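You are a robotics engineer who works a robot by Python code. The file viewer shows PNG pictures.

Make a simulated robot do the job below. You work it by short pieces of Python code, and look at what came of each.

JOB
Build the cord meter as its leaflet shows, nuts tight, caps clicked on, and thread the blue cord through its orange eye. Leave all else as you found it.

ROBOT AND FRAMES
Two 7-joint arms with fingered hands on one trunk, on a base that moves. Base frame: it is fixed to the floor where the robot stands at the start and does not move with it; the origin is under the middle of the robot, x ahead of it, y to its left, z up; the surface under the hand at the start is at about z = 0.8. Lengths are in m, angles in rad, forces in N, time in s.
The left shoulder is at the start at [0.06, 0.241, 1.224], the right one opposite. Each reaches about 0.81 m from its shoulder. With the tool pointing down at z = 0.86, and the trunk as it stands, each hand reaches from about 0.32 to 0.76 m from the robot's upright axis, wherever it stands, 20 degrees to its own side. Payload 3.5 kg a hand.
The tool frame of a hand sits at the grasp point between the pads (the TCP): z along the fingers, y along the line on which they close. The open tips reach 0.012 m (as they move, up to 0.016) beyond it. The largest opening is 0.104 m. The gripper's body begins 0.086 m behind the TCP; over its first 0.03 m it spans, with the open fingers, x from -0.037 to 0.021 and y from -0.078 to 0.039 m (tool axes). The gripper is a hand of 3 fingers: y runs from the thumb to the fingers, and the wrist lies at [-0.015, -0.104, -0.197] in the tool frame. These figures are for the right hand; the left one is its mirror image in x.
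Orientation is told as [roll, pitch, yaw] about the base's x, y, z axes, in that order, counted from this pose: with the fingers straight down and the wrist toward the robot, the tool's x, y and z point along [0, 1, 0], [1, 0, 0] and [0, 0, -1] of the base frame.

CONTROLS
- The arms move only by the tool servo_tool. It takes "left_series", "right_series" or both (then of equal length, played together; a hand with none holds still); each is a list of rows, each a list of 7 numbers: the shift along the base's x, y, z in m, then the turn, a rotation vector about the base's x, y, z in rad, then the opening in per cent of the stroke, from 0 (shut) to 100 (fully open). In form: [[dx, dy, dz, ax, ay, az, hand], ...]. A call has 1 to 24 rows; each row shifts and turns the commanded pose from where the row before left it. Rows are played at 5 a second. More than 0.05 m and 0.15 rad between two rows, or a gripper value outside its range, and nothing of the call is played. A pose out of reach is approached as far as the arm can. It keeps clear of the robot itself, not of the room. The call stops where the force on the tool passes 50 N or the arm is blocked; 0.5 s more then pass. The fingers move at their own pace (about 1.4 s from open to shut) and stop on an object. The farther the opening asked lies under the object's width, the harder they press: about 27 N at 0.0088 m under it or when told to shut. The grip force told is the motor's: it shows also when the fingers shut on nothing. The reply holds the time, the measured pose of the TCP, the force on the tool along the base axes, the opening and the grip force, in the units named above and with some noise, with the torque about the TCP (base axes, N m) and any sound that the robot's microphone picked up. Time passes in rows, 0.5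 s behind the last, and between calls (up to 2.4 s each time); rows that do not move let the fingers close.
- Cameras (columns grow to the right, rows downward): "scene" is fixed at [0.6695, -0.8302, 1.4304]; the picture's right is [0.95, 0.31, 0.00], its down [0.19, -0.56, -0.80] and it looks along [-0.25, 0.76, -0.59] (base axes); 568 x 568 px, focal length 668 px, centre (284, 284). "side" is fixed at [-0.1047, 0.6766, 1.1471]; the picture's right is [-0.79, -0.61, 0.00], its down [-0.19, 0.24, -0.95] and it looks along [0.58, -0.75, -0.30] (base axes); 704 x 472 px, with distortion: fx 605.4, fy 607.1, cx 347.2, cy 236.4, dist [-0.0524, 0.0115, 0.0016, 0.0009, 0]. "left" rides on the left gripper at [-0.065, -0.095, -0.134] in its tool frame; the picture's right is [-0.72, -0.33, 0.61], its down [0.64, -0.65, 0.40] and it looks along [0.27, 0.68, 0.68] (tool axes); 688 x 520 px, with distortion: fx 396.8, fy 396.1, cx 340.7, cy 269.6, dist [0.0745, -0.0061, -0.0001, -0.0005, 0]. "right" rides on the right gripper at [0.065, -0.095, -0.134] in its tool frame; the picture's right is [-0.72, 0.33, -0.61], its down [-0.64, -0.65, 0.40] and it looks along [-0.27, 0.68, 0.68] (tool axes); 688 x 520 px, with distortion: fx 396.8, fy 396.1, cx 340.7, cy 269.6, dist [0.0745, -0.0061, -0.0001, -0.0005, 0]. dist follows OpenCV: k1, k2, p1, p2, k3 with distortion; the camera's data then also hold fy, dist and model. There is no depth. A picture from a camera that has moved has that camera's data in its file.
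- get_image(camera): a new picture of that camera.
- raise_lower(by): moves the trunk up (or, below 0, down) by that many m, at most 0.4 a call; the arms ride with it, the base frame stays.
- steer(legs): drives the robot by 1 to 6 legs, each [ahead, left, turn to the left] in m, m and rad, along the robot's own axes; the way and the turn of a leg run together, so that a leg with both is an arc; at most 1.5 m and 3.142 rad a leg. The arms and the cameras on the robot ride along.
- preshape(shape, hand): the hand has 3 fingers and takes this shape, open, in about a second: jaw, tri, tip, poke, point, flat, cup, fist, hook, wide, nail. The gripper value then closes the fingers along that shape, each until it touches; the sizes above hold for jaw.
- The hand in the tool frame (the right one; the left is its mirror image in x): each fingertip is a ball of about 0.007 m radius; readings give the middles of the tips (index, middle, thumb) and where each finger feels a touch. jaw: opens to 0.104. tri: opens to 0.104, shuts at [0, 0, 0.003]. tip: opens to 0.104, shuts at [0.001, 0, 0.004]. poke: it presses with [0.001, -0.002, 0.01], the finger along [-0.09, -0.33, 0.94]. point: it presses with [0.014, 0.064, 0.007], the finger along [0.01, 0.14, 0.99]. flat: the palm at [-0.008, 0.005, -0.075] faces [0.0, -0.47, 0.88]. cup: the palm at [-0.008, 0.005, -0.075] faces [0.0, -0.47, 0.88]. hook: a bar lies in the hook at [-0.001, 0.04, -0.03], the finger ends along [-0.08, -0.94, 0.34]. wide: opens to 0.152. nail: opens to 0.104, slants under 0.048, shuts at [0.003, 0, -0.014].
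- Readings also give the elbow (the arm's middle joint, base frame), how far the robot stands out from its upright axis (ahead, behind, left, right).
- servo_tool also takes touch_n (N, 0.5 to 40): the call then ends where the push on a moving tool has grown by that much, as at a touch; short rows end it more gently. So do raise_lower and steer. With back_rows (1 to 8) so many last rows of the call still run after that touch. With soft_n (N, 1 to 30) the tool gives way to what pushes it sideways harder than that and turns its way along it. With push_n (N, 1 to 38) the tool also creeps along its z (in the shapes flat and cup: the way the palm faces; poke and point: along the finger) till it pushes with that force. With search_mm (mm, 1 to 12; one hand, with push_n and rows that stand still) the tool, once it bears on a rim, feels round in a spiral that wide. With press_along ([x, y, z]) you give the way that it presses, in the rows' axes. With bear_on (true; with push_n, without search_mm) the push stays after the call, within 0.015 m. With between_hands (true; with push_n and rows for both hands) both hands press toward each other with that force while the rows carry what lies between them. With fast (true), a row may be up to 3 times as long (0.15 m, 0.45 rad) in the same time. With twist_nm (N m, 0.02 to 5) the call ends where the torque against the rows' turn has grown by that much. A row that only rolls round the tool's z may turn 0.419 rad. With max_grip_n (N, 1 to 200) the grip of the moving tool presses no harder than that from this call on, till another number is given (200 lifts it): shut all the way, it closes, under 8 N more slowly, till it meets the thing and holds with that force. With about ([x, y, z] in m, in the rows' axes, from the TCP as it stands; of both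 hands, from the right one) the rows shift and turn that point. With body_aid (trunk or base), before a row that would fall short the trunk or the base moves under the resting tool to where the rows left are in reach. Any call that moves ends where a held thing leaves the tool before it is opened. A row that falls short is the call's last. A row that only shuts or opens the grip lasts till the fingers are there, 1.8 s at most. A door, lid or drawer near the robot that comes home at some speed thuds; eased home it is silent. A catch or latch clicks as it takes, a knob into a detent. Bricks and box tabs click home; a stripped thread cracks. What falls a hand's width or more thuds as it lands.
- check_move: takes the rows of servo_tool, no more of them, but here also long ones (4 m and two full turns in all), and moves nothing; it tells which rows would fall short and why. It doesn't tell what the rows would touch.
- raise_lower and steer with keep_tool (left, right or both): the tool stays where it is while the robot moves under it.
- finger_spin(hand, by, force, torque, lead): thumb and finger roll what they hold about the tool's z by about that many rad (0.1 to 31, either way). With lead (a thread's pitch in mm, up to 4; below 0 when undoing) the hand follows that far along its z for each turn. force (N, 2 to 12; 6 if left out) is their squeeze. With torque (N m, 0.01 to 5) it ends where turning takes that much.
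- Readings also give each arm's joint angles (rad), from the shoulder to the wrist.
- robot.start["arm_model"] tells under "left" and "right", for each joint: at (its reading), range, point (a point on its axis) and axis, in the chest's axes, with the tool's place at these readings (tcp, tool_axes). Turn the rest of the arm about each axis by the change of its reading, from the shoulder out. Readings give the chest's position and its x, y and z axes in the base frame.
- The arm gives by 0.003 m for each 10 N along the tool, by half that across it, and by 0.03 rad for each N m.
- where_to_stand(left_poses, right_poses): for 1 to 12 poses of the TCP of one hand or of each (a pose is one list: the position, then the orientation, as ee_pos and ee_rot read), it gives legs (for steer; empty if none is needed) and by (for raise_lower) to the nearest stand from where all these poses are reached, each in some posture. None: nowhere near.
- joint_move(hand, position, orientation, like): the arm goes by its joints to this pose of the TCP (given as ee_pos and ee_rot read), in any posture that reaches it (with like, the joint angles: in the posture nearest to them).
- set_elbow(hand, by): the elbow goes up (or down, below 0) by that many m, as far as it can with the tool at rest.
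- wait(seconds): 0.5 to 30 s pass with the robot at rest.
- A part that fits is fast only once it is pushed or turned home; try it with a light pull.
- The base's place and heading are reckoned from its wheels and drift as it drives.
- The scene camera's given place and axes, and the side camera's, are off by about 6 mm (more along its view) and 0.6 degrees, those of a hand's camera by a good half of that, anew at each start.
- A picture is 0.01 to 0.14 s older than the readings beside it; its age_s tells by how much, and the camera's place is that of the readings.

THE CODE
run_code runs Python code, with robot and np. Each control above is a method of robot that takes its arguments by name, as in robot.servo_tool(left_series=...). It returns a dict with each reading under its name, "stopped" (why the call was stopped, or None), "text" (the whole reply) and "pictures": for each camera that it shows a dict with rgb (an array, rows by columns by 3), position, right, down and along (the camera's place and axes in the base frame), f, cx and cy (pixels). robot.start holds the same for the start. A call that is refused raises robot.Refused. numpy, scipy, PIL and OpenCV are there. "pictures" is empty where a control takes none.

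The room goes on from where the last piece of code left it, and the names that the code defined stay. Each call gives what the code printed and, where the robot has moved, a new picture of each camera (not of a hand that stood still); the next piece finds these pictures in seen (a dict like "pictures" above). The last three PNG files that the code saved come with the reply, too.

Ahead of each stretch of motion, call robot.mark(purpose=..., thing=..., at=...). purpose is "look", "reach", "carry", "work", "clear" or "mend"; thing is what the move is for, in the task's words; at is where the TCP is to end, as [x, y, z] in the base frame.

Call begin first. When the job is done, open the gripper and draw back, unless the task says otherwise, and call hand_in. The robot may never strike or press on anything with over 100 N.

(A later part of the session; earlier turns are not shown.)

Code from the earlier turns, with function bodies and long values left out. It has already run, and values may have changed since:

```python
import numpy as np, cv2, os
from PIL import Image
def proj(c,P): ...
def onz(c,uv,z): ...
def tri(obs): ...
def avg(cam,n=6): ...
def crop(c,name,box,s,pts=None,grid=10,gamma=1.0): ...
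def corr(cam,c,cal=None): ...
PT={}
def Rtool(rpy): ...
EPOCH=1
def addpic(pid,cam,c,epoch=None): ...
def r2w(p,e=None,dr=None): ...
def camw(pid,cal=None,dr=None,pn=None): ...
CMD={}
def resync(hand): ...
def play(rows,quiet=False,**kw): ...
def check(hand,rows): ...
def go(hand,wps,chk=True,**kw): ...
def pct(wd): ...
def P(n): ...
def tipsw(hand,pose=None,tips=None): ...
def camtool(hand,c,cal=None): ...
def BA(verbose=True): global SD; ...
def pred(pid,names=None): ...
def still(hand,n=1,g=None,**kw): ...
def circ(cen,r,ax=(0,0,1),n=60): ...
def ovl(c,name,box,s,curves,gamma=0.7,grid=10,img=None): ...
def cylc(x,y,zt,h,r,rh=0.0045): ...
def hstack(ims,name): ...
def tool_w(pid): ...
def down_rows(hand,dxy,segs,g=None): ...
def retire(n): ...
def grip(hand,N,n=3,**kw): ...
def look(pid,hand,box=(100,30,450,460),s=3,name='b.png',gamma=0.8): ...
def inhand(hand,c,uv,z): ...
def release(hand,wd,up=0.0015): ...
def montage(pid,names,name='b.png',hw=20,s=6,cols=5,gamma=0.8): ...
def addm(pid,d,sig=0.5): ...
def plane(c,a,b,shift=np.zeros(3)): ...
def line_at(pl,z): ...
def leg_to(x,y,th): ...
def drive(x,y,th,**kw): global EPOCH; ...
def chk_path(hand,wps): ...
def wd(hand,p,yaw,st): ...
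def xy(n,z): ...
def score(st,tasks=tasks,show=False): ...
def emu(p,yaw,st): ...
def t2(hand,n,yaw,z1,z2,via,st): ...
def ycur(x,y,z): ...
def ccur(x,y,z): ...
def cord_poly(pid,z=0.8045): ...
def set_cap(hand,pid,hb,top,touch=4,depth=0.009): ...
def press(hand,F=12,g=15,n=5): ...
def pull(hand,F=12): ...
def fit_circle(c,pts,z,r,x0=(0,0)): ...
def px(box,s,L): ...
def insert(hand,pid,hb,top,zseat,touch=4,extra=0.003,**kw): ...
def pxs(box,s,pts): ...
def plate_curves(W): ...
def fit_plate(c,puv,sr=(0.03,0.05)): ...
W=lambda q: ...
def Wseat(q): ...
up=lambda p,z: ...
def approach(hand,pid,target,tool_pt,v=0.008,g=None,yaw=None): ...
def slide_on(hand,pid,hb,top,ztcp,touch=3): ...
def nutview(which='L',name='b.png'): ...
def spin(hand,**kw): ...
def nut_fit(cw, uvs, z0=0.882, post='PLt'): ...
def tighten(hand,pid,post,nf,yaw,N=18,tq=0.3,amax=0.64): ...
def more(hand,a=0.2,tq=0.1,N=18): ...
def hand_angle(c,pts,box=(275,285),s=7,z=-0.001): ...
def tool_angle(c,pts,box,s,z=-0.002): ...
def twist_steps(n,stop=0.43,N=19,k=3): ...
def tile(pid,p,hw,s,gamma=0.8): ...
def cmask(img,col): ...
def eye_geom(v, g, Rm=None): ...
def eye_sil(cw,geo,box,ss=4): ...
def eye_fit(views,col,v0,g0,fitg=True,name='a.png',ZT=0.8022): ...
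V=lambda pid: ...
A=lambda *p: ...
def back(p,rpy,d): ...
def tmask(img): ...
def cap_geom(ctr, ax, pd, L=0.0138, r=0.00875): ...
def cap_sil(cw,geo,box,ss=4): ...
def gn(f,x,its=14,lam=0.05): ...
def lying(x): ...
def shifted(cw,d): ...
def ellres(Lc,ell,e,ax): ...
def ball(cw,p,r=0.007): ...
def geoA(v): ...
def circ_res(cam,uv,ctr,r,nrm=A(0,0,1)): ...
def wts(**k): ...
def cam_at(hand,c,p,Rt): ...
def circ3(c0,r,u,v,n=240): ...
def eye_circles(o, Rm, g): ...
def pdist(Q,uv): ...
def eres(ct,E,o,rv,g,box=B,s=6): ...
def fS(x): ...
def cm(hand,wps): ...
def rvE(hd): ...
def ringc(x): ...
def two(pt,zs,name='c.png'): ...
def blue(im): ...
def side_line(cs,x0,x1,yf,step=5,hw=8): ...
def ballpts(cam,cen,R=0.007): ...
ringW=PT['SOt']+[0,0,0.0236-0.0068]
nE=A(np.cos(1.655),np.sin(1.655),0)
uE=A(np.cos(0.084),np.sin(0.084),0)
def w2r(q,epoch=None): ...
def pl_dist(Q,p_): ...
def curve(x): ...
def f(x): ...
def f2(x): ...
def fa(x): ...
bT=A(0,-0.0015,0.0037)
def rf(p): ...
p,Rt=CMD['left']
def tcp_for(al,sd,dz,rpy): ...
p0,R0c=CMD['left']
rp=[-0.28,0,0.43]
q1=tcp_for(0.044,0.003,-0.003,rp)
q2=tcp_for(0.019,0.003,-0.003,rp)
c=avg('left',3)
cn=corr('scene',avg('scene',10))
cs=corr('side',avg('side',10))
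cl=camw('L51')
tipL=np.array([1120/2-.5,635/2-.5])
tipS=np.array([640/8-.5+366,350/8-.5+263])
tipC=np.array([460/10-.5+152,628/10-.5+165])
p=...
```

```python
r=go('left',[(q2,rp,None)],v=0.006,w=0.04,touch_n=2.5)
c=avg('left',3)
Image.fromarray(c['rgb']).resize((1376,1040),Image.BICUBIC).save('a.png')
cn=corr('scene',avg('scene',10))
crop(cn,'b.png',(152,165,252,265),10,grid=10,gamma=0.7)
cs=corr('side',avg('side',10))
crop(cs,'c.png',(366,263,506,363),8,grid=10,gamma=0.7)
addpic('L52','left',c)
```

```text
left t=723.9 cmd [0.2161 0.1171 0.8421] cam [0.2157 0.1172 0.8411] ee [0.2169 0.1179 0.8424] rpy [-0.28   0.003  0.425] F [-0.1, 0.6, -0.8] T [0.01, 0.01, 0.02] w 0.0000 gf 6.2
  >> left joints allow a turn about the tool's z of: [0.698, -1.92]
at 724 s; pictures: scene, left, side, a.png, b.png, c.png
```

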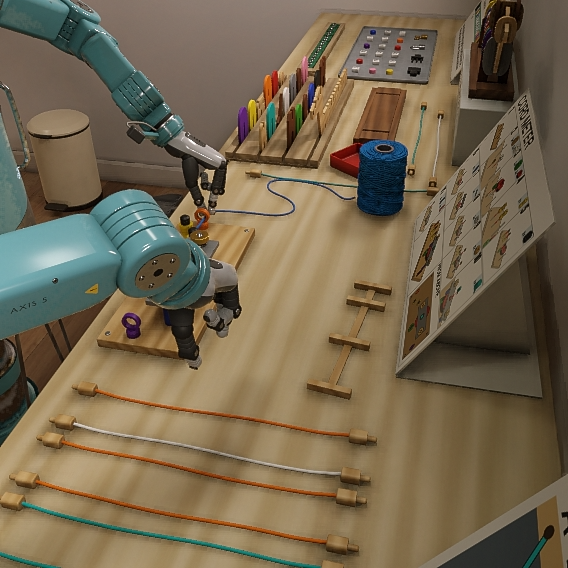

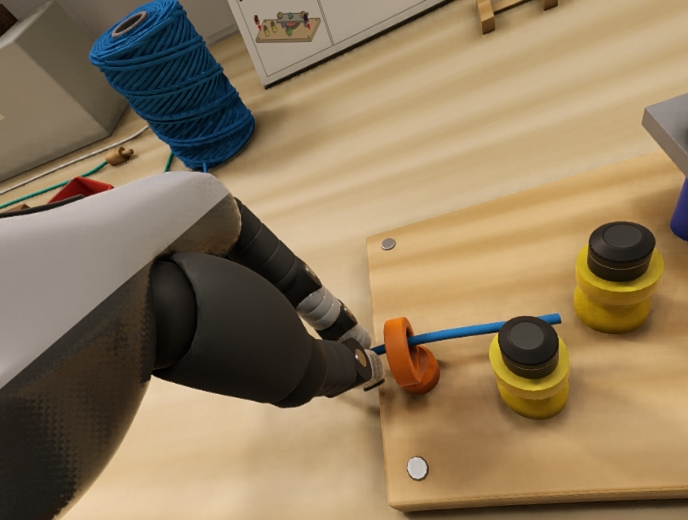

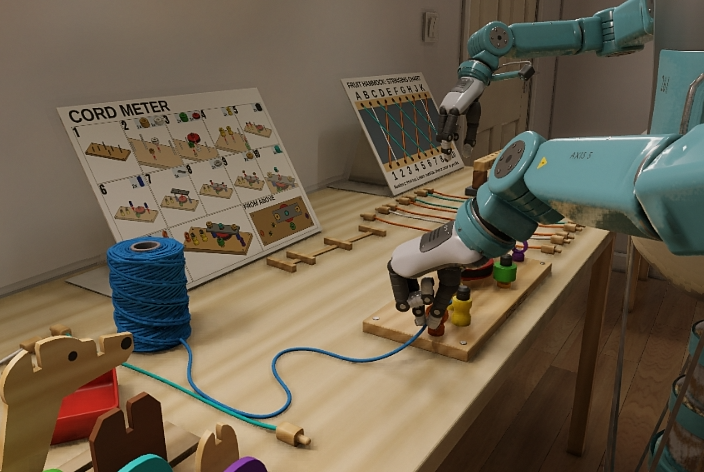

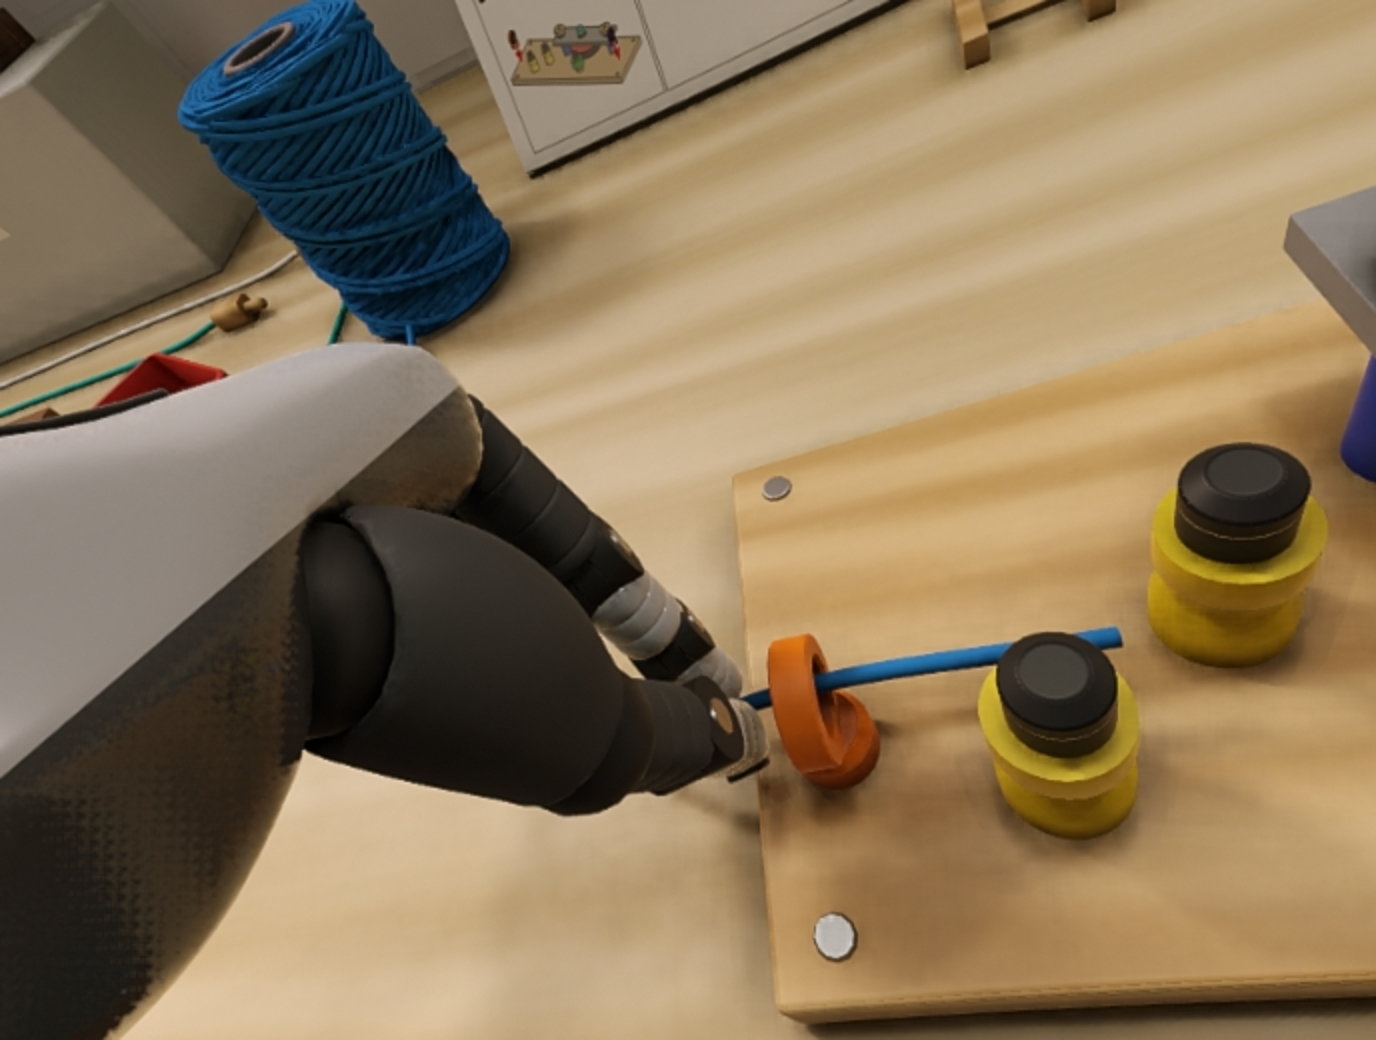

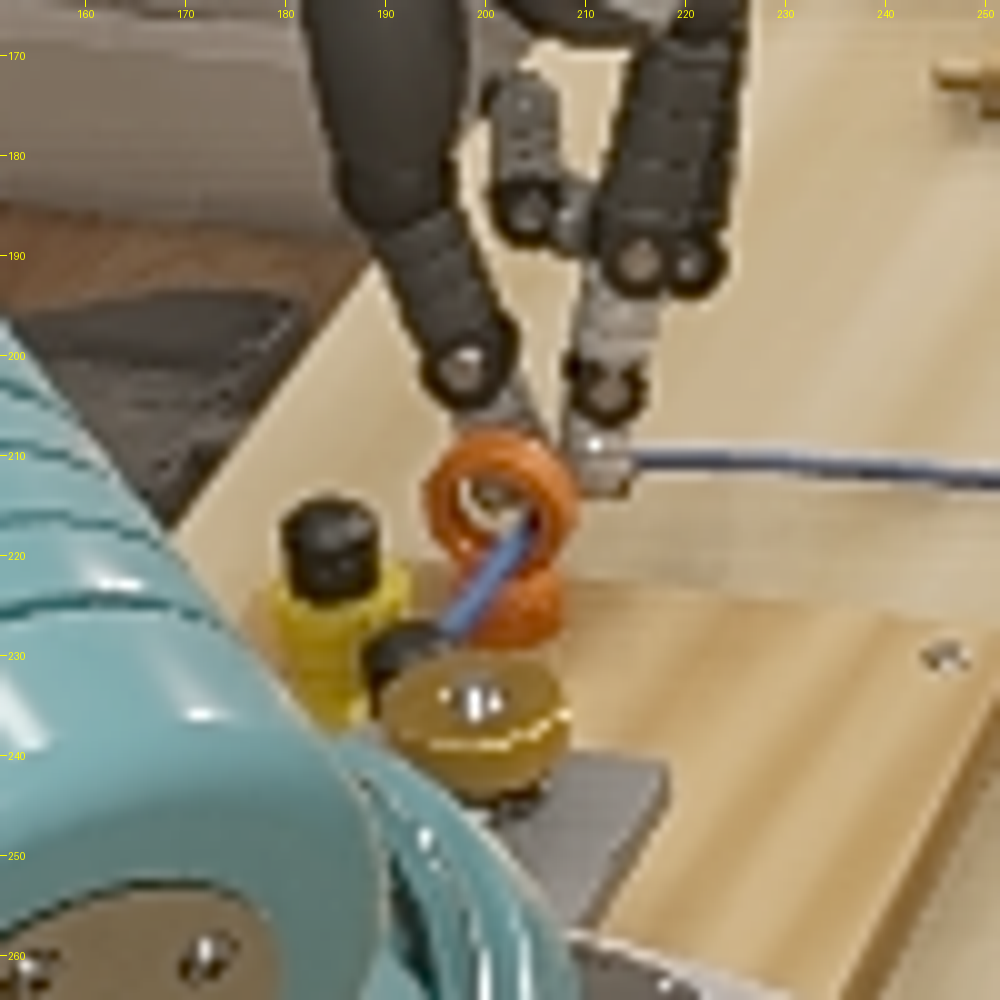

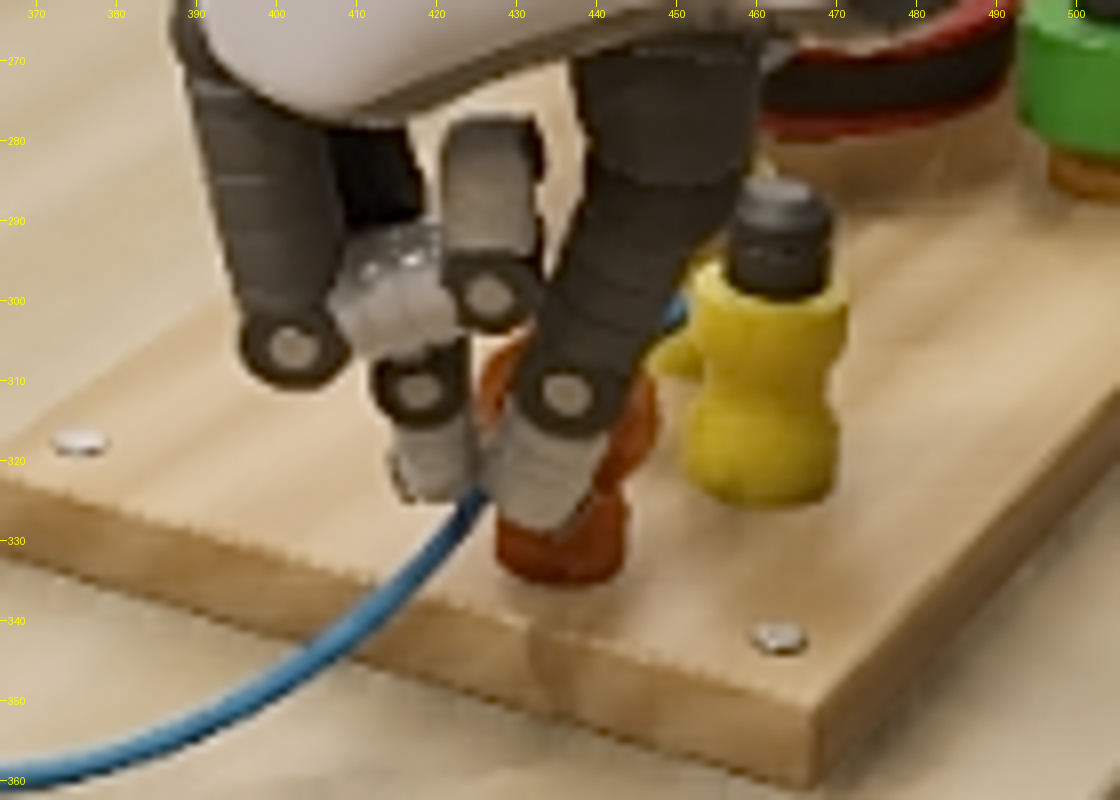

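```python
robot.mark(purpose='clear',thing='blue cord',at=[float(x) for x in q2+nE*0.004])
d=nE*0.001
rows=[[0,0,0,0,0,0,pct(0.008)],[*d,0,0,0,pct(0.012)],[*d*1.5,0,0,0,pct(0.017)],[*d*1.5,0,0,0,pct(0.022)]]
rows=[[float(x) for x in r_] for r_ in rows]
r=play({'left':rows})
c=avg('left',3)
Image.fromarray(c['rgb']).resize((1376,1040),Image.BICUBIC).save('a.png')
cn=corr('scene',avg('scene',10))
crop(cn,'b.png',(152,165,252,265),10,grid=10,gamma=0.7)
cs=corr('side',avg('side',10))
crop(cs,'c.png',(366,263,506,363),8,grid=10,gamma=0.7)
addpic('L53','left',c)
```

```text
left t=725.9 cmd [0.2157 0.1211 0.8421] cam [0.2142 0.1212 0.8413] ee [0.2153 0.1226 0.8429] rpy [-0.279  0.003  0.426] F [0.6, -0.6, -0.2] T [-0.03, -0.02, 0.04] w 0.0229 gf 0.1
  >> left joints allow a turn about the tool's z of: [0.698, -1.92]
at 726 s; pictures: scene, left, side, a.png, b.png, c.png
```

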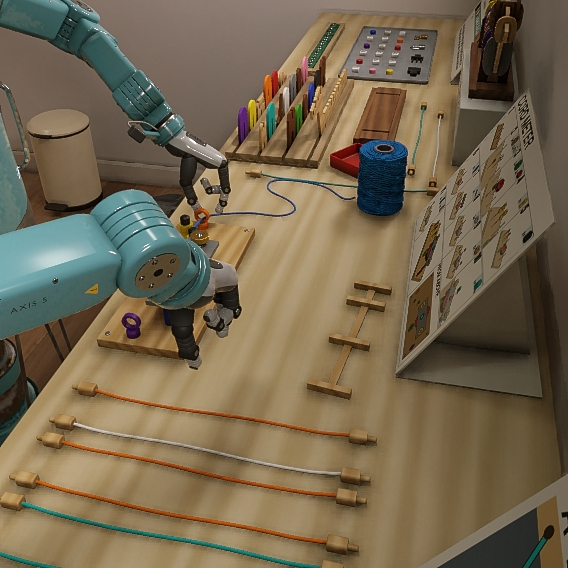

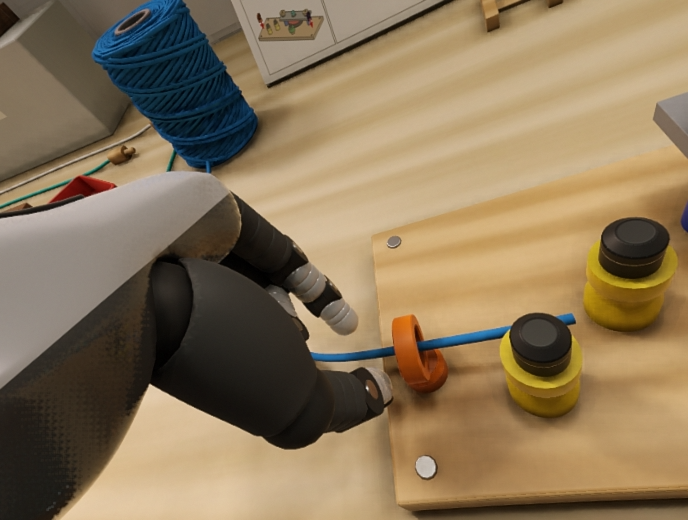

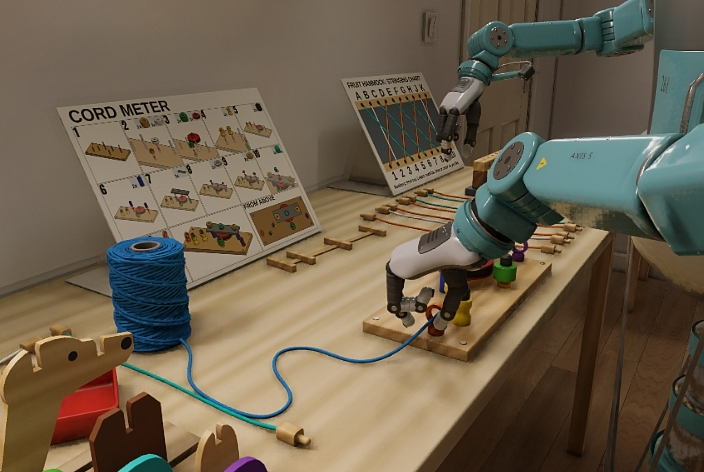

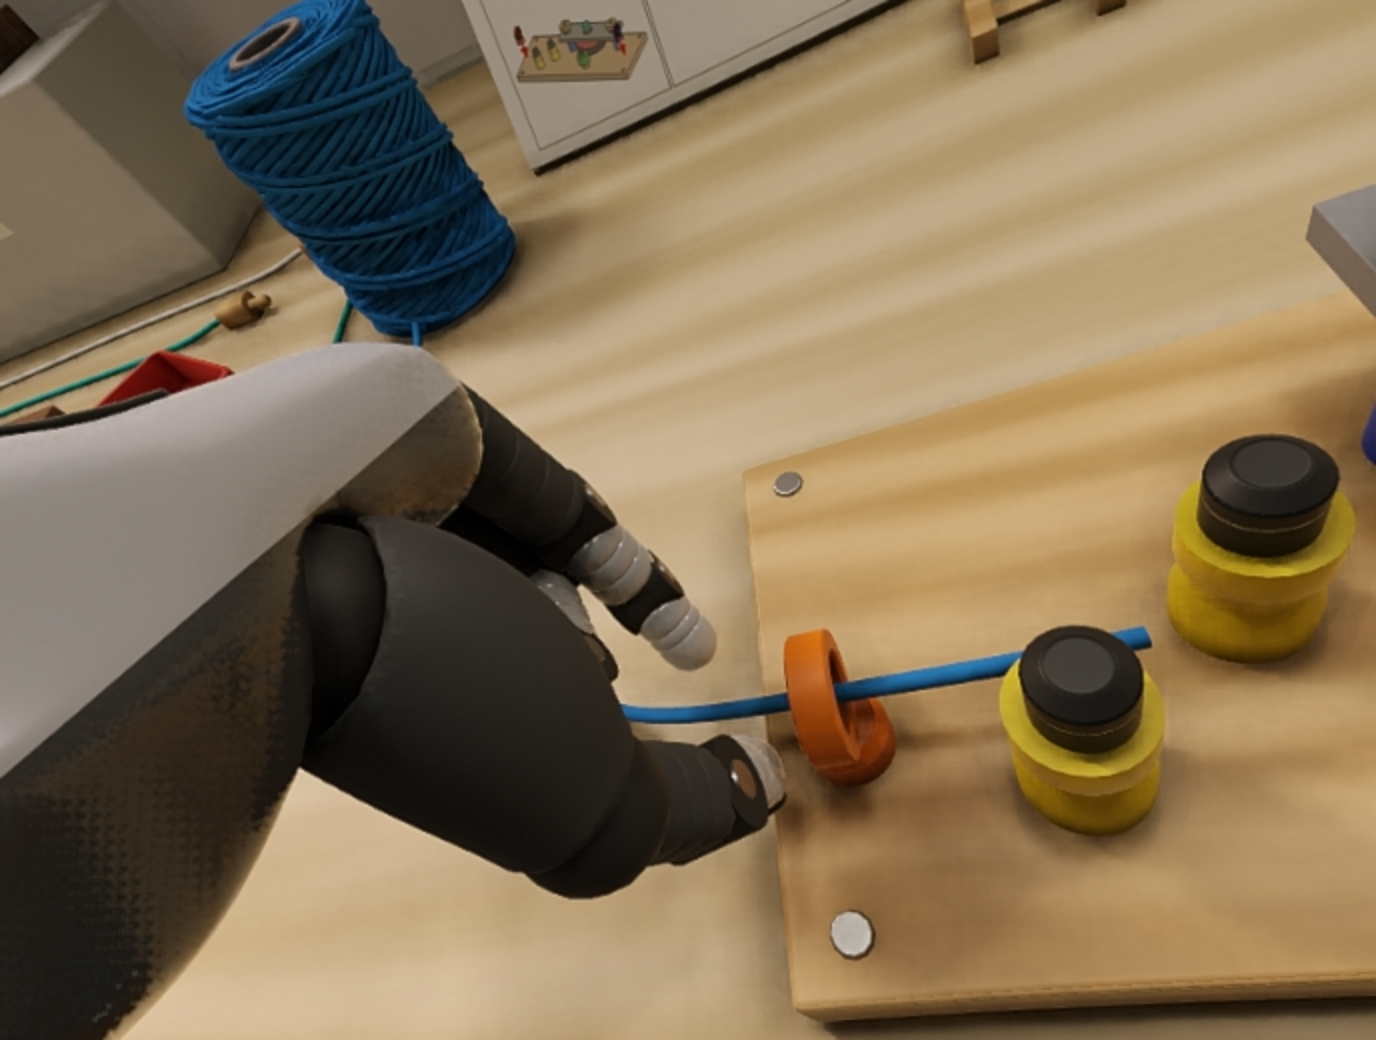

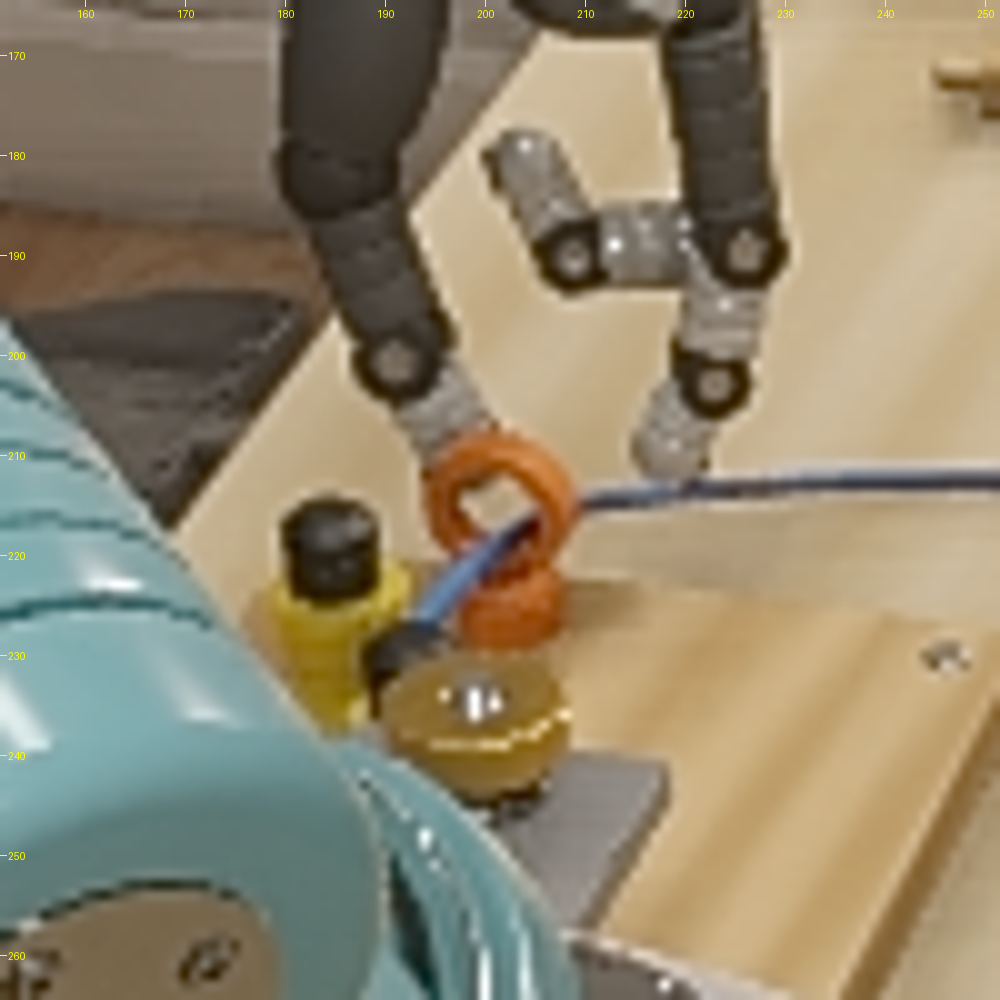

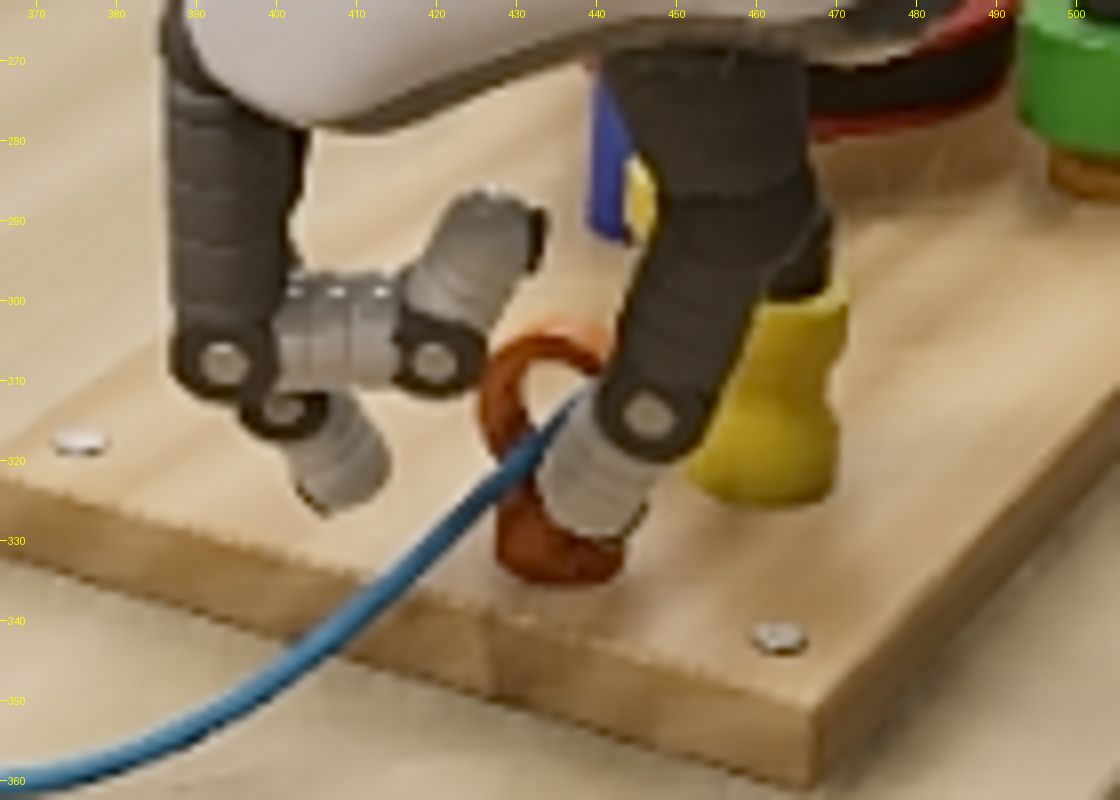

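```python
cl=camw('L53')
print('ring in L',proj(cl,[ringW])*2)
for uv in [(625,712),(700,713),(785,702),(840,692),(1015,662),(1150,637)]:
    print(uv,[rf(onz(cl,np.array(uv)/2-.5,z)) for z in (0.835,0.840,0.845)])
ims=[]
for i in range(2):
    c=avg('left',4); ims.append(crop(c,None,(380,270,620,400),5,grid=20))
im=Image.new('RGB',(1200,1300)); im.paste(ims[0],(0,0)); im.paste(ims[1],(0,650)); im.save('a.png')
```

```text
ring in L [[821.1088 686.4834]]
(625, 712) [array([48. ,  7.4, -6.5]), array([45.5,  4.7, -1.5]), array([43. ,  2. ,  3.5])]
(700, 713) [array([29.3,  3.2, -6.5]), array([27.4,  0.7, -1.5]), array([25.5, -1.9,  3.5])]
(785, 702) [array([ 9.7,  1.7, -6.5]), array([ 8.4, -0.8, -1.5]), array([ 7.2, -3.3,  3.5])]
(840, 692) [array([-2.3,  1.5, -6.5]), array([-3.2, -1. , -1.5]), array([-4. , -3.5,  3.5])]
(1015, 662) [array([-36.8,   0.7,  -6.5]), array([-36.6,  -1.8,  -1.5]), array([-36.3,  -4.3,   3.5])]
(1150, 637) [array([-60.1,   0.6,  -6.5]), array([-59.1,  -1.9,  -1.5]), array([-58.1,  -4.4,   3.5])]
at 726 s; pictures: a.png
```

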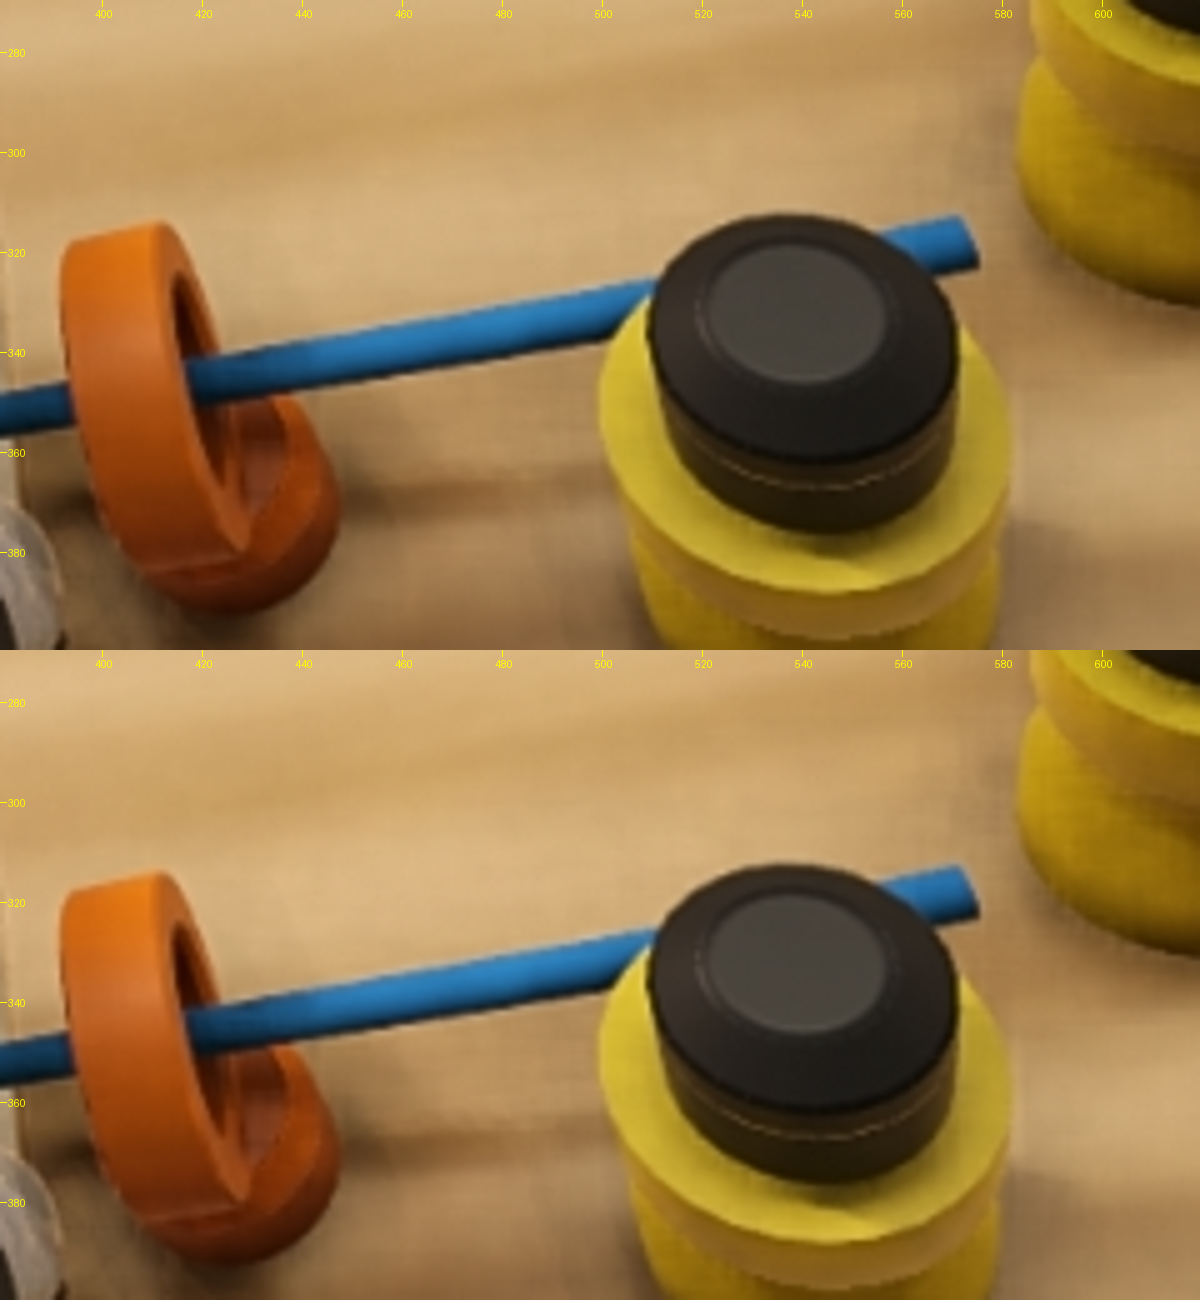

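```python
p0=CMD['left'][0]
w1=p0+nE*0.012+np.array([0,0,0.045]); w2=np.array([0.20,0.17,0.99])
print(cm('left',[(w1,rp),(w2,[-0.2,0,0.43])]))
robot.mark(purpose='clear',thing='blue cord',at=[float(x) for x in w2])
r=go('left',[(w1,rp,None),(w2,[-0.2,0,0.43],pct(0.06))],v=0.016,w=0.08,blend=0.02)
c=avg('left',4)
Image.fromarray(c['rgb']).resize((1376,1040),Image.BICUBIC).save('a.png')
cn=corr('scene',avg('scene',10))
crop(cn,'b.png',(80,130,420,380),4,grid=20,gamma=0.75)
cs=corr('side',avg('side',10))
crop(cs,'c.png',(340,200,580,380),6,grid=20,gamma=0.75)
addpic('L54','left',c)
```

```text
every row is in reach
left t=728.6 cmd [0.2  0.17 0.99] cam [0.1989 0.1721 0.9887] ee [0.1992 0.171  0.991 ] rpy [-0.204  0.005  0.429] F [0.2, 0.2, -0.5] T [0.02, 0.03, -0.02] w 0.0588 gf 0.1
  >> left joints allow a turn about the tool's z of: [4.014, -1.745]
at 729 s; pictures: scene, left, side, a.png, b.png, c.png
```

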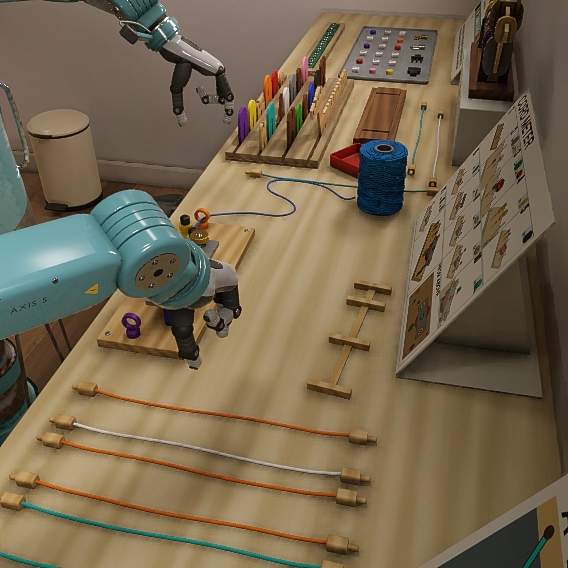

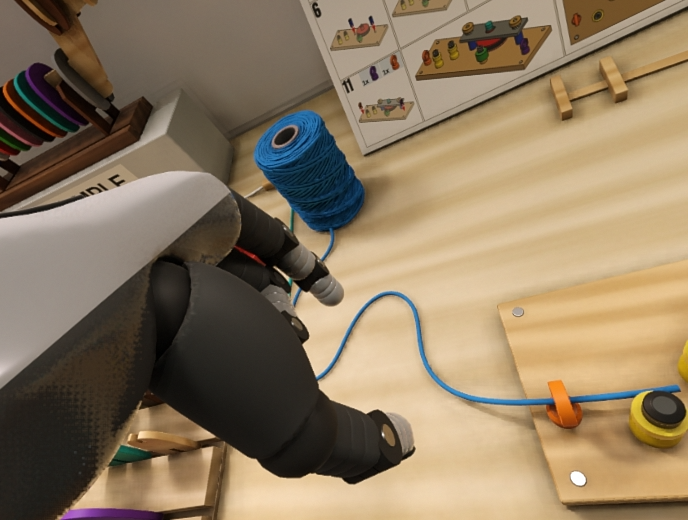

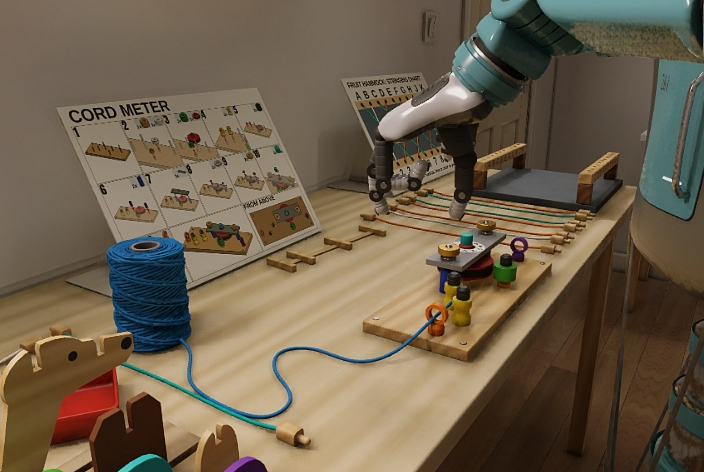

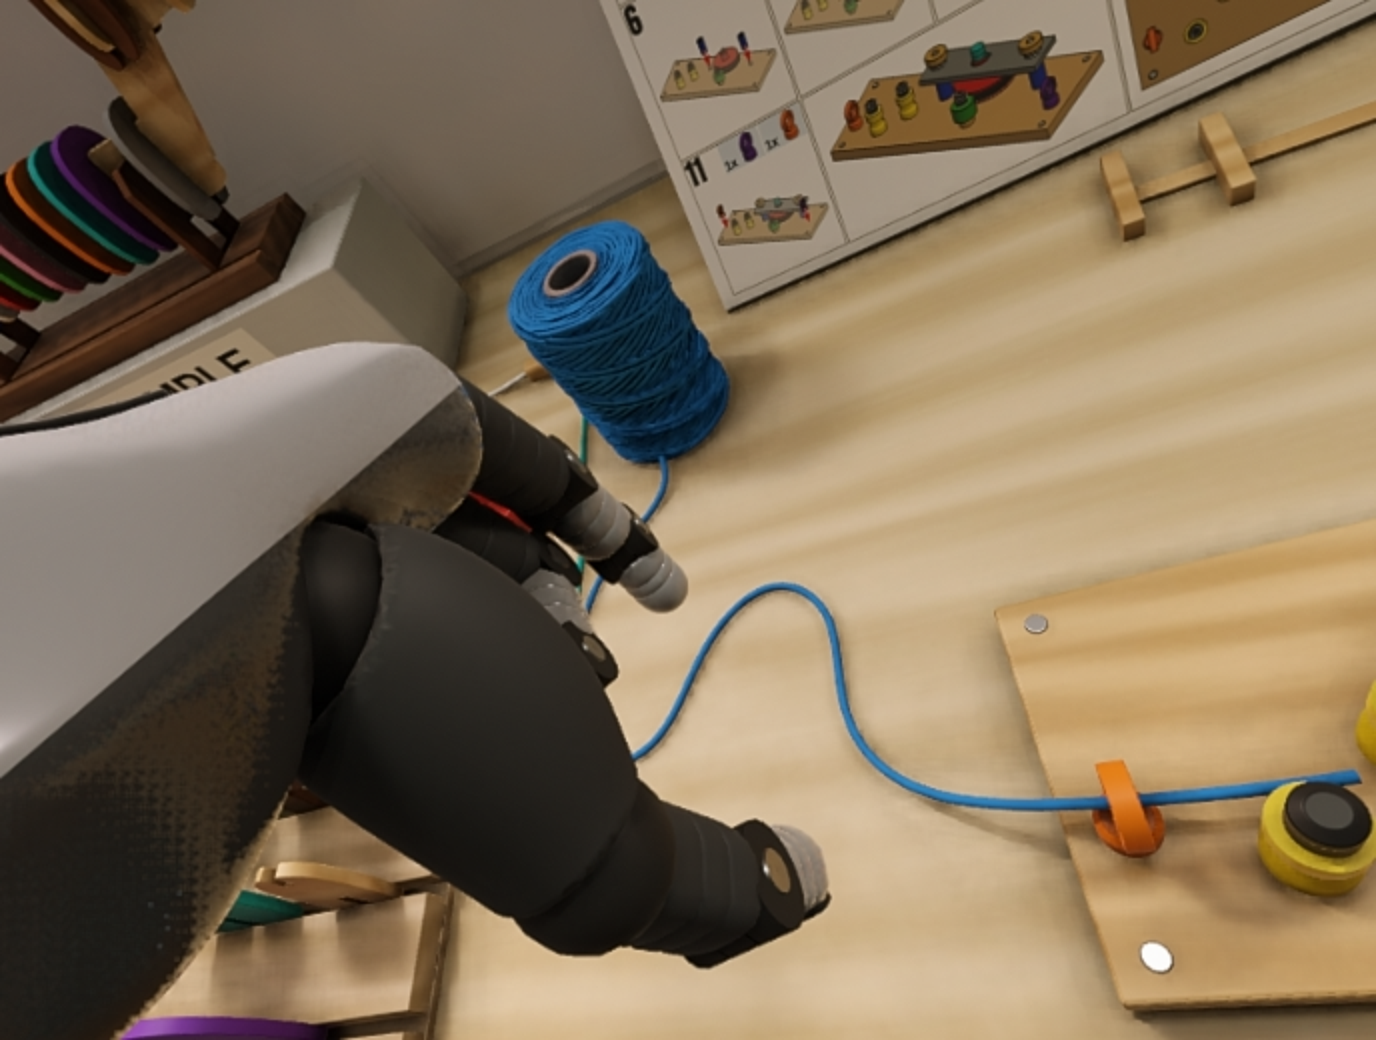

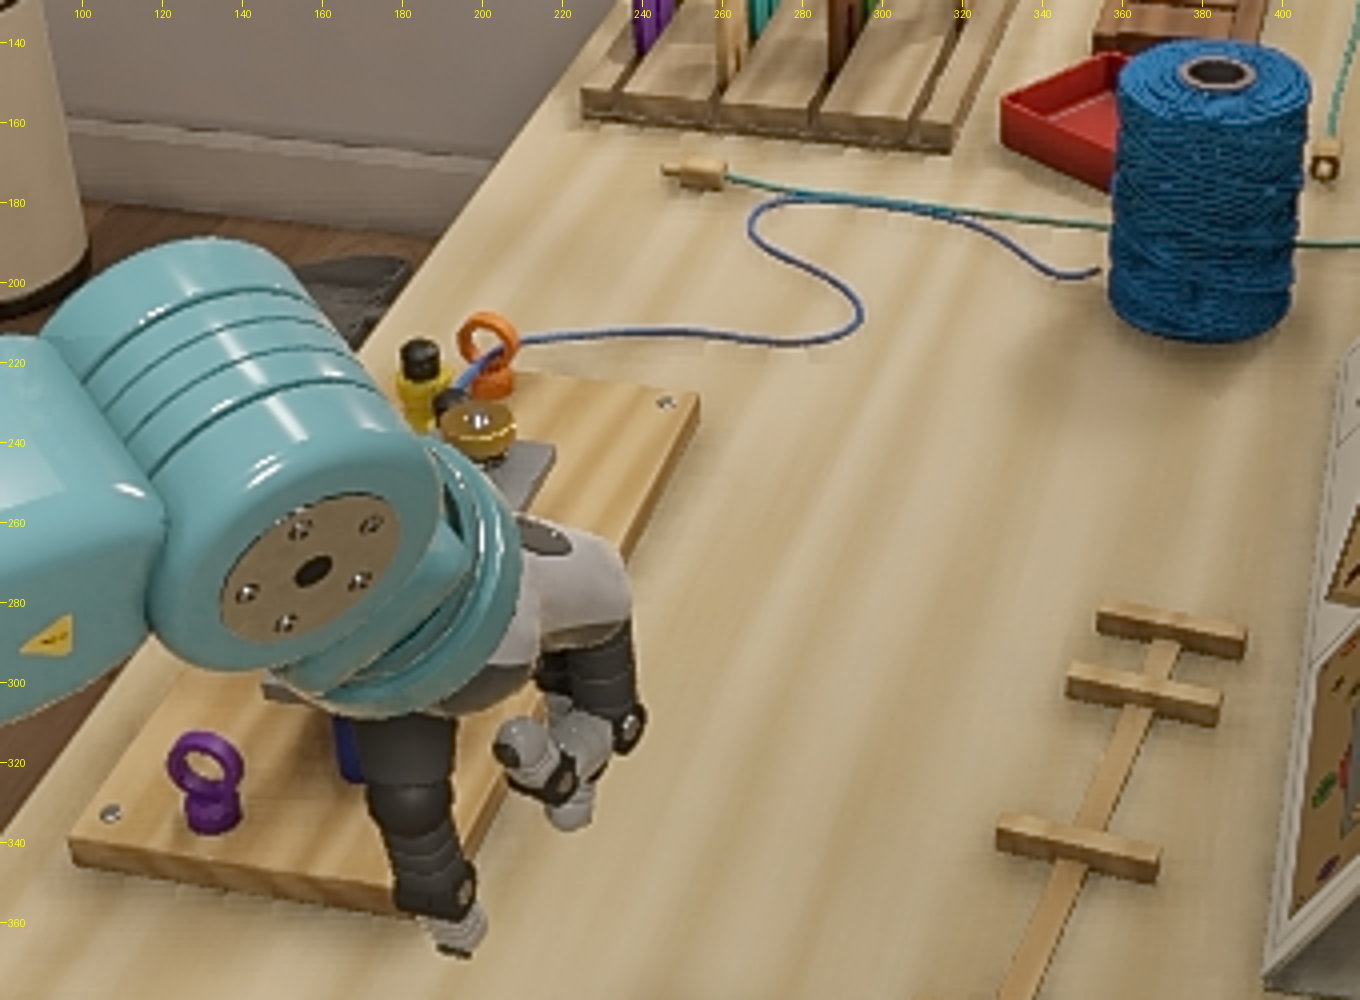

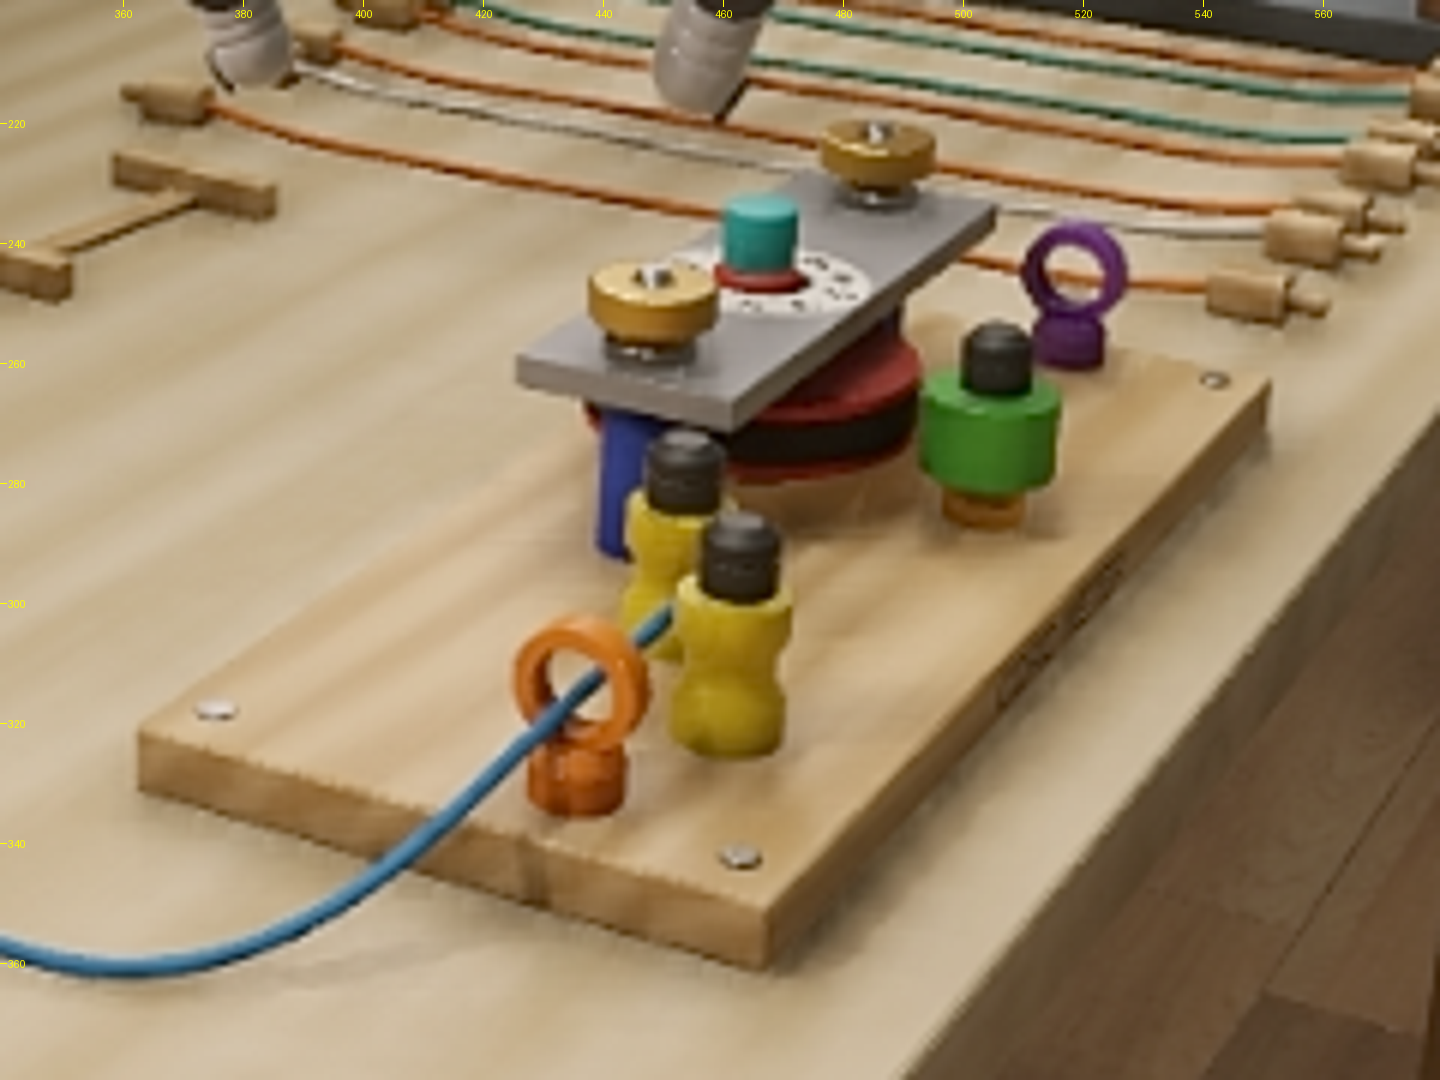

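```python
c0=avg('left',4)
r=robot.wait(seconds=3)
c1=avg('left',4)
im=Image.new('RGB',(1128,960)); im.paste(crop(c0,None,(500,360,688,440),6,grid=20),(0,0)); im.paste(crop(c1,None,(500,360,688,440),6,grid=20),(0,480)); im.save('a.png')
cl=camw('L54'); print([rf(onz(cl,np.array([1360,777])/2-.5,z)) for z in (0.840,0.845)])
for cam,nm in (('scene','b.png'),('side','c.png')):
    a=robot.start['pictures'][cam]['rgb']; b=avg(cam,6)['rgb']
    h,w=a.shape[:2]
    if cam=='scene':
        im=Image.fromarray(np.hstack([a,b])).resize((int(w*2*1.5),int(h*1.5)),Image.BICUBIC)
    else:
        im=Image.fromarray(np.vstack([a,b])).resize((int(w*1.6),int(h*2*1.6)),Image.BICUBIC)
    im.save(nm)
print(r['text'])
```

```text
[array([-57.9,  -1.9,  -1.5]), array([-56.7,  -3.3,   3.5])]
time: 731.6
left_ee_pos: [0.1992, 0.1709, 0.9908]
left_ee_rot: [-0.205, 0.003, 0.427]
left_force: [-0.1, 0.2, 0.1]
left_mean force: [0.03, 0.24, -0.02]
left_torque: [-0.03, 0.02, 0.01]
left_width: 0.0588
left_grip_force: 0.0
left_shape: tip
left_fingertips: [[-0.0002, 0.0375, 0.0041], [0.0083, -0.0043, -0.047], [0.0, -0.0372, 0.0032]]
left_joint angles: [1.257, 1.171, -1.274, 2.339, 0.876, -1.166, 1.237]
left_elbow: [-0.1591, 0.3209, 1.1733]
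right_ee_pos: [0.4193, -0.33, 0.9495]
right_ee_rot: [0.006, -0.002, 1.402]
right_force: [-0.2, -0.2, 0.2]
right_mean force: [0.23, -0.11, -0.04]
right_torque: [0.03, 0.0, 0.01]
right_width: 0.0414
right_grip_force: 0.0
right_shape: tip
right_fingertips: [[0.0003, 0.0281, 0.004], [-0.0081, -0.0044, -0.0471], [0.0003, -0.0277, 0.0027]]
right_joint angles: [-0.061, 1.408, 0.005, 2.066, 1.667, -0.923, -0.532]
right_elbow: [0.2387, -0.6522, 1.1722]
trunk travel left (down, up): [-0.32, 0.434]
robot x, y, heading: [-0.0843, -0.2181, 0.489]
stands out: [0.49, 0.24, 0.573, 0.607]
chest position: [-0.0505, -0.198, 1.228]
chest axes: [[0.8739, 0.4734, -0.1108], [-0.4763, 0.8793, 0.0], [0.0974, 0.0528, 0.9938]]
at 732 s; pictures: scene, side, a.png, b.png, c.png
```

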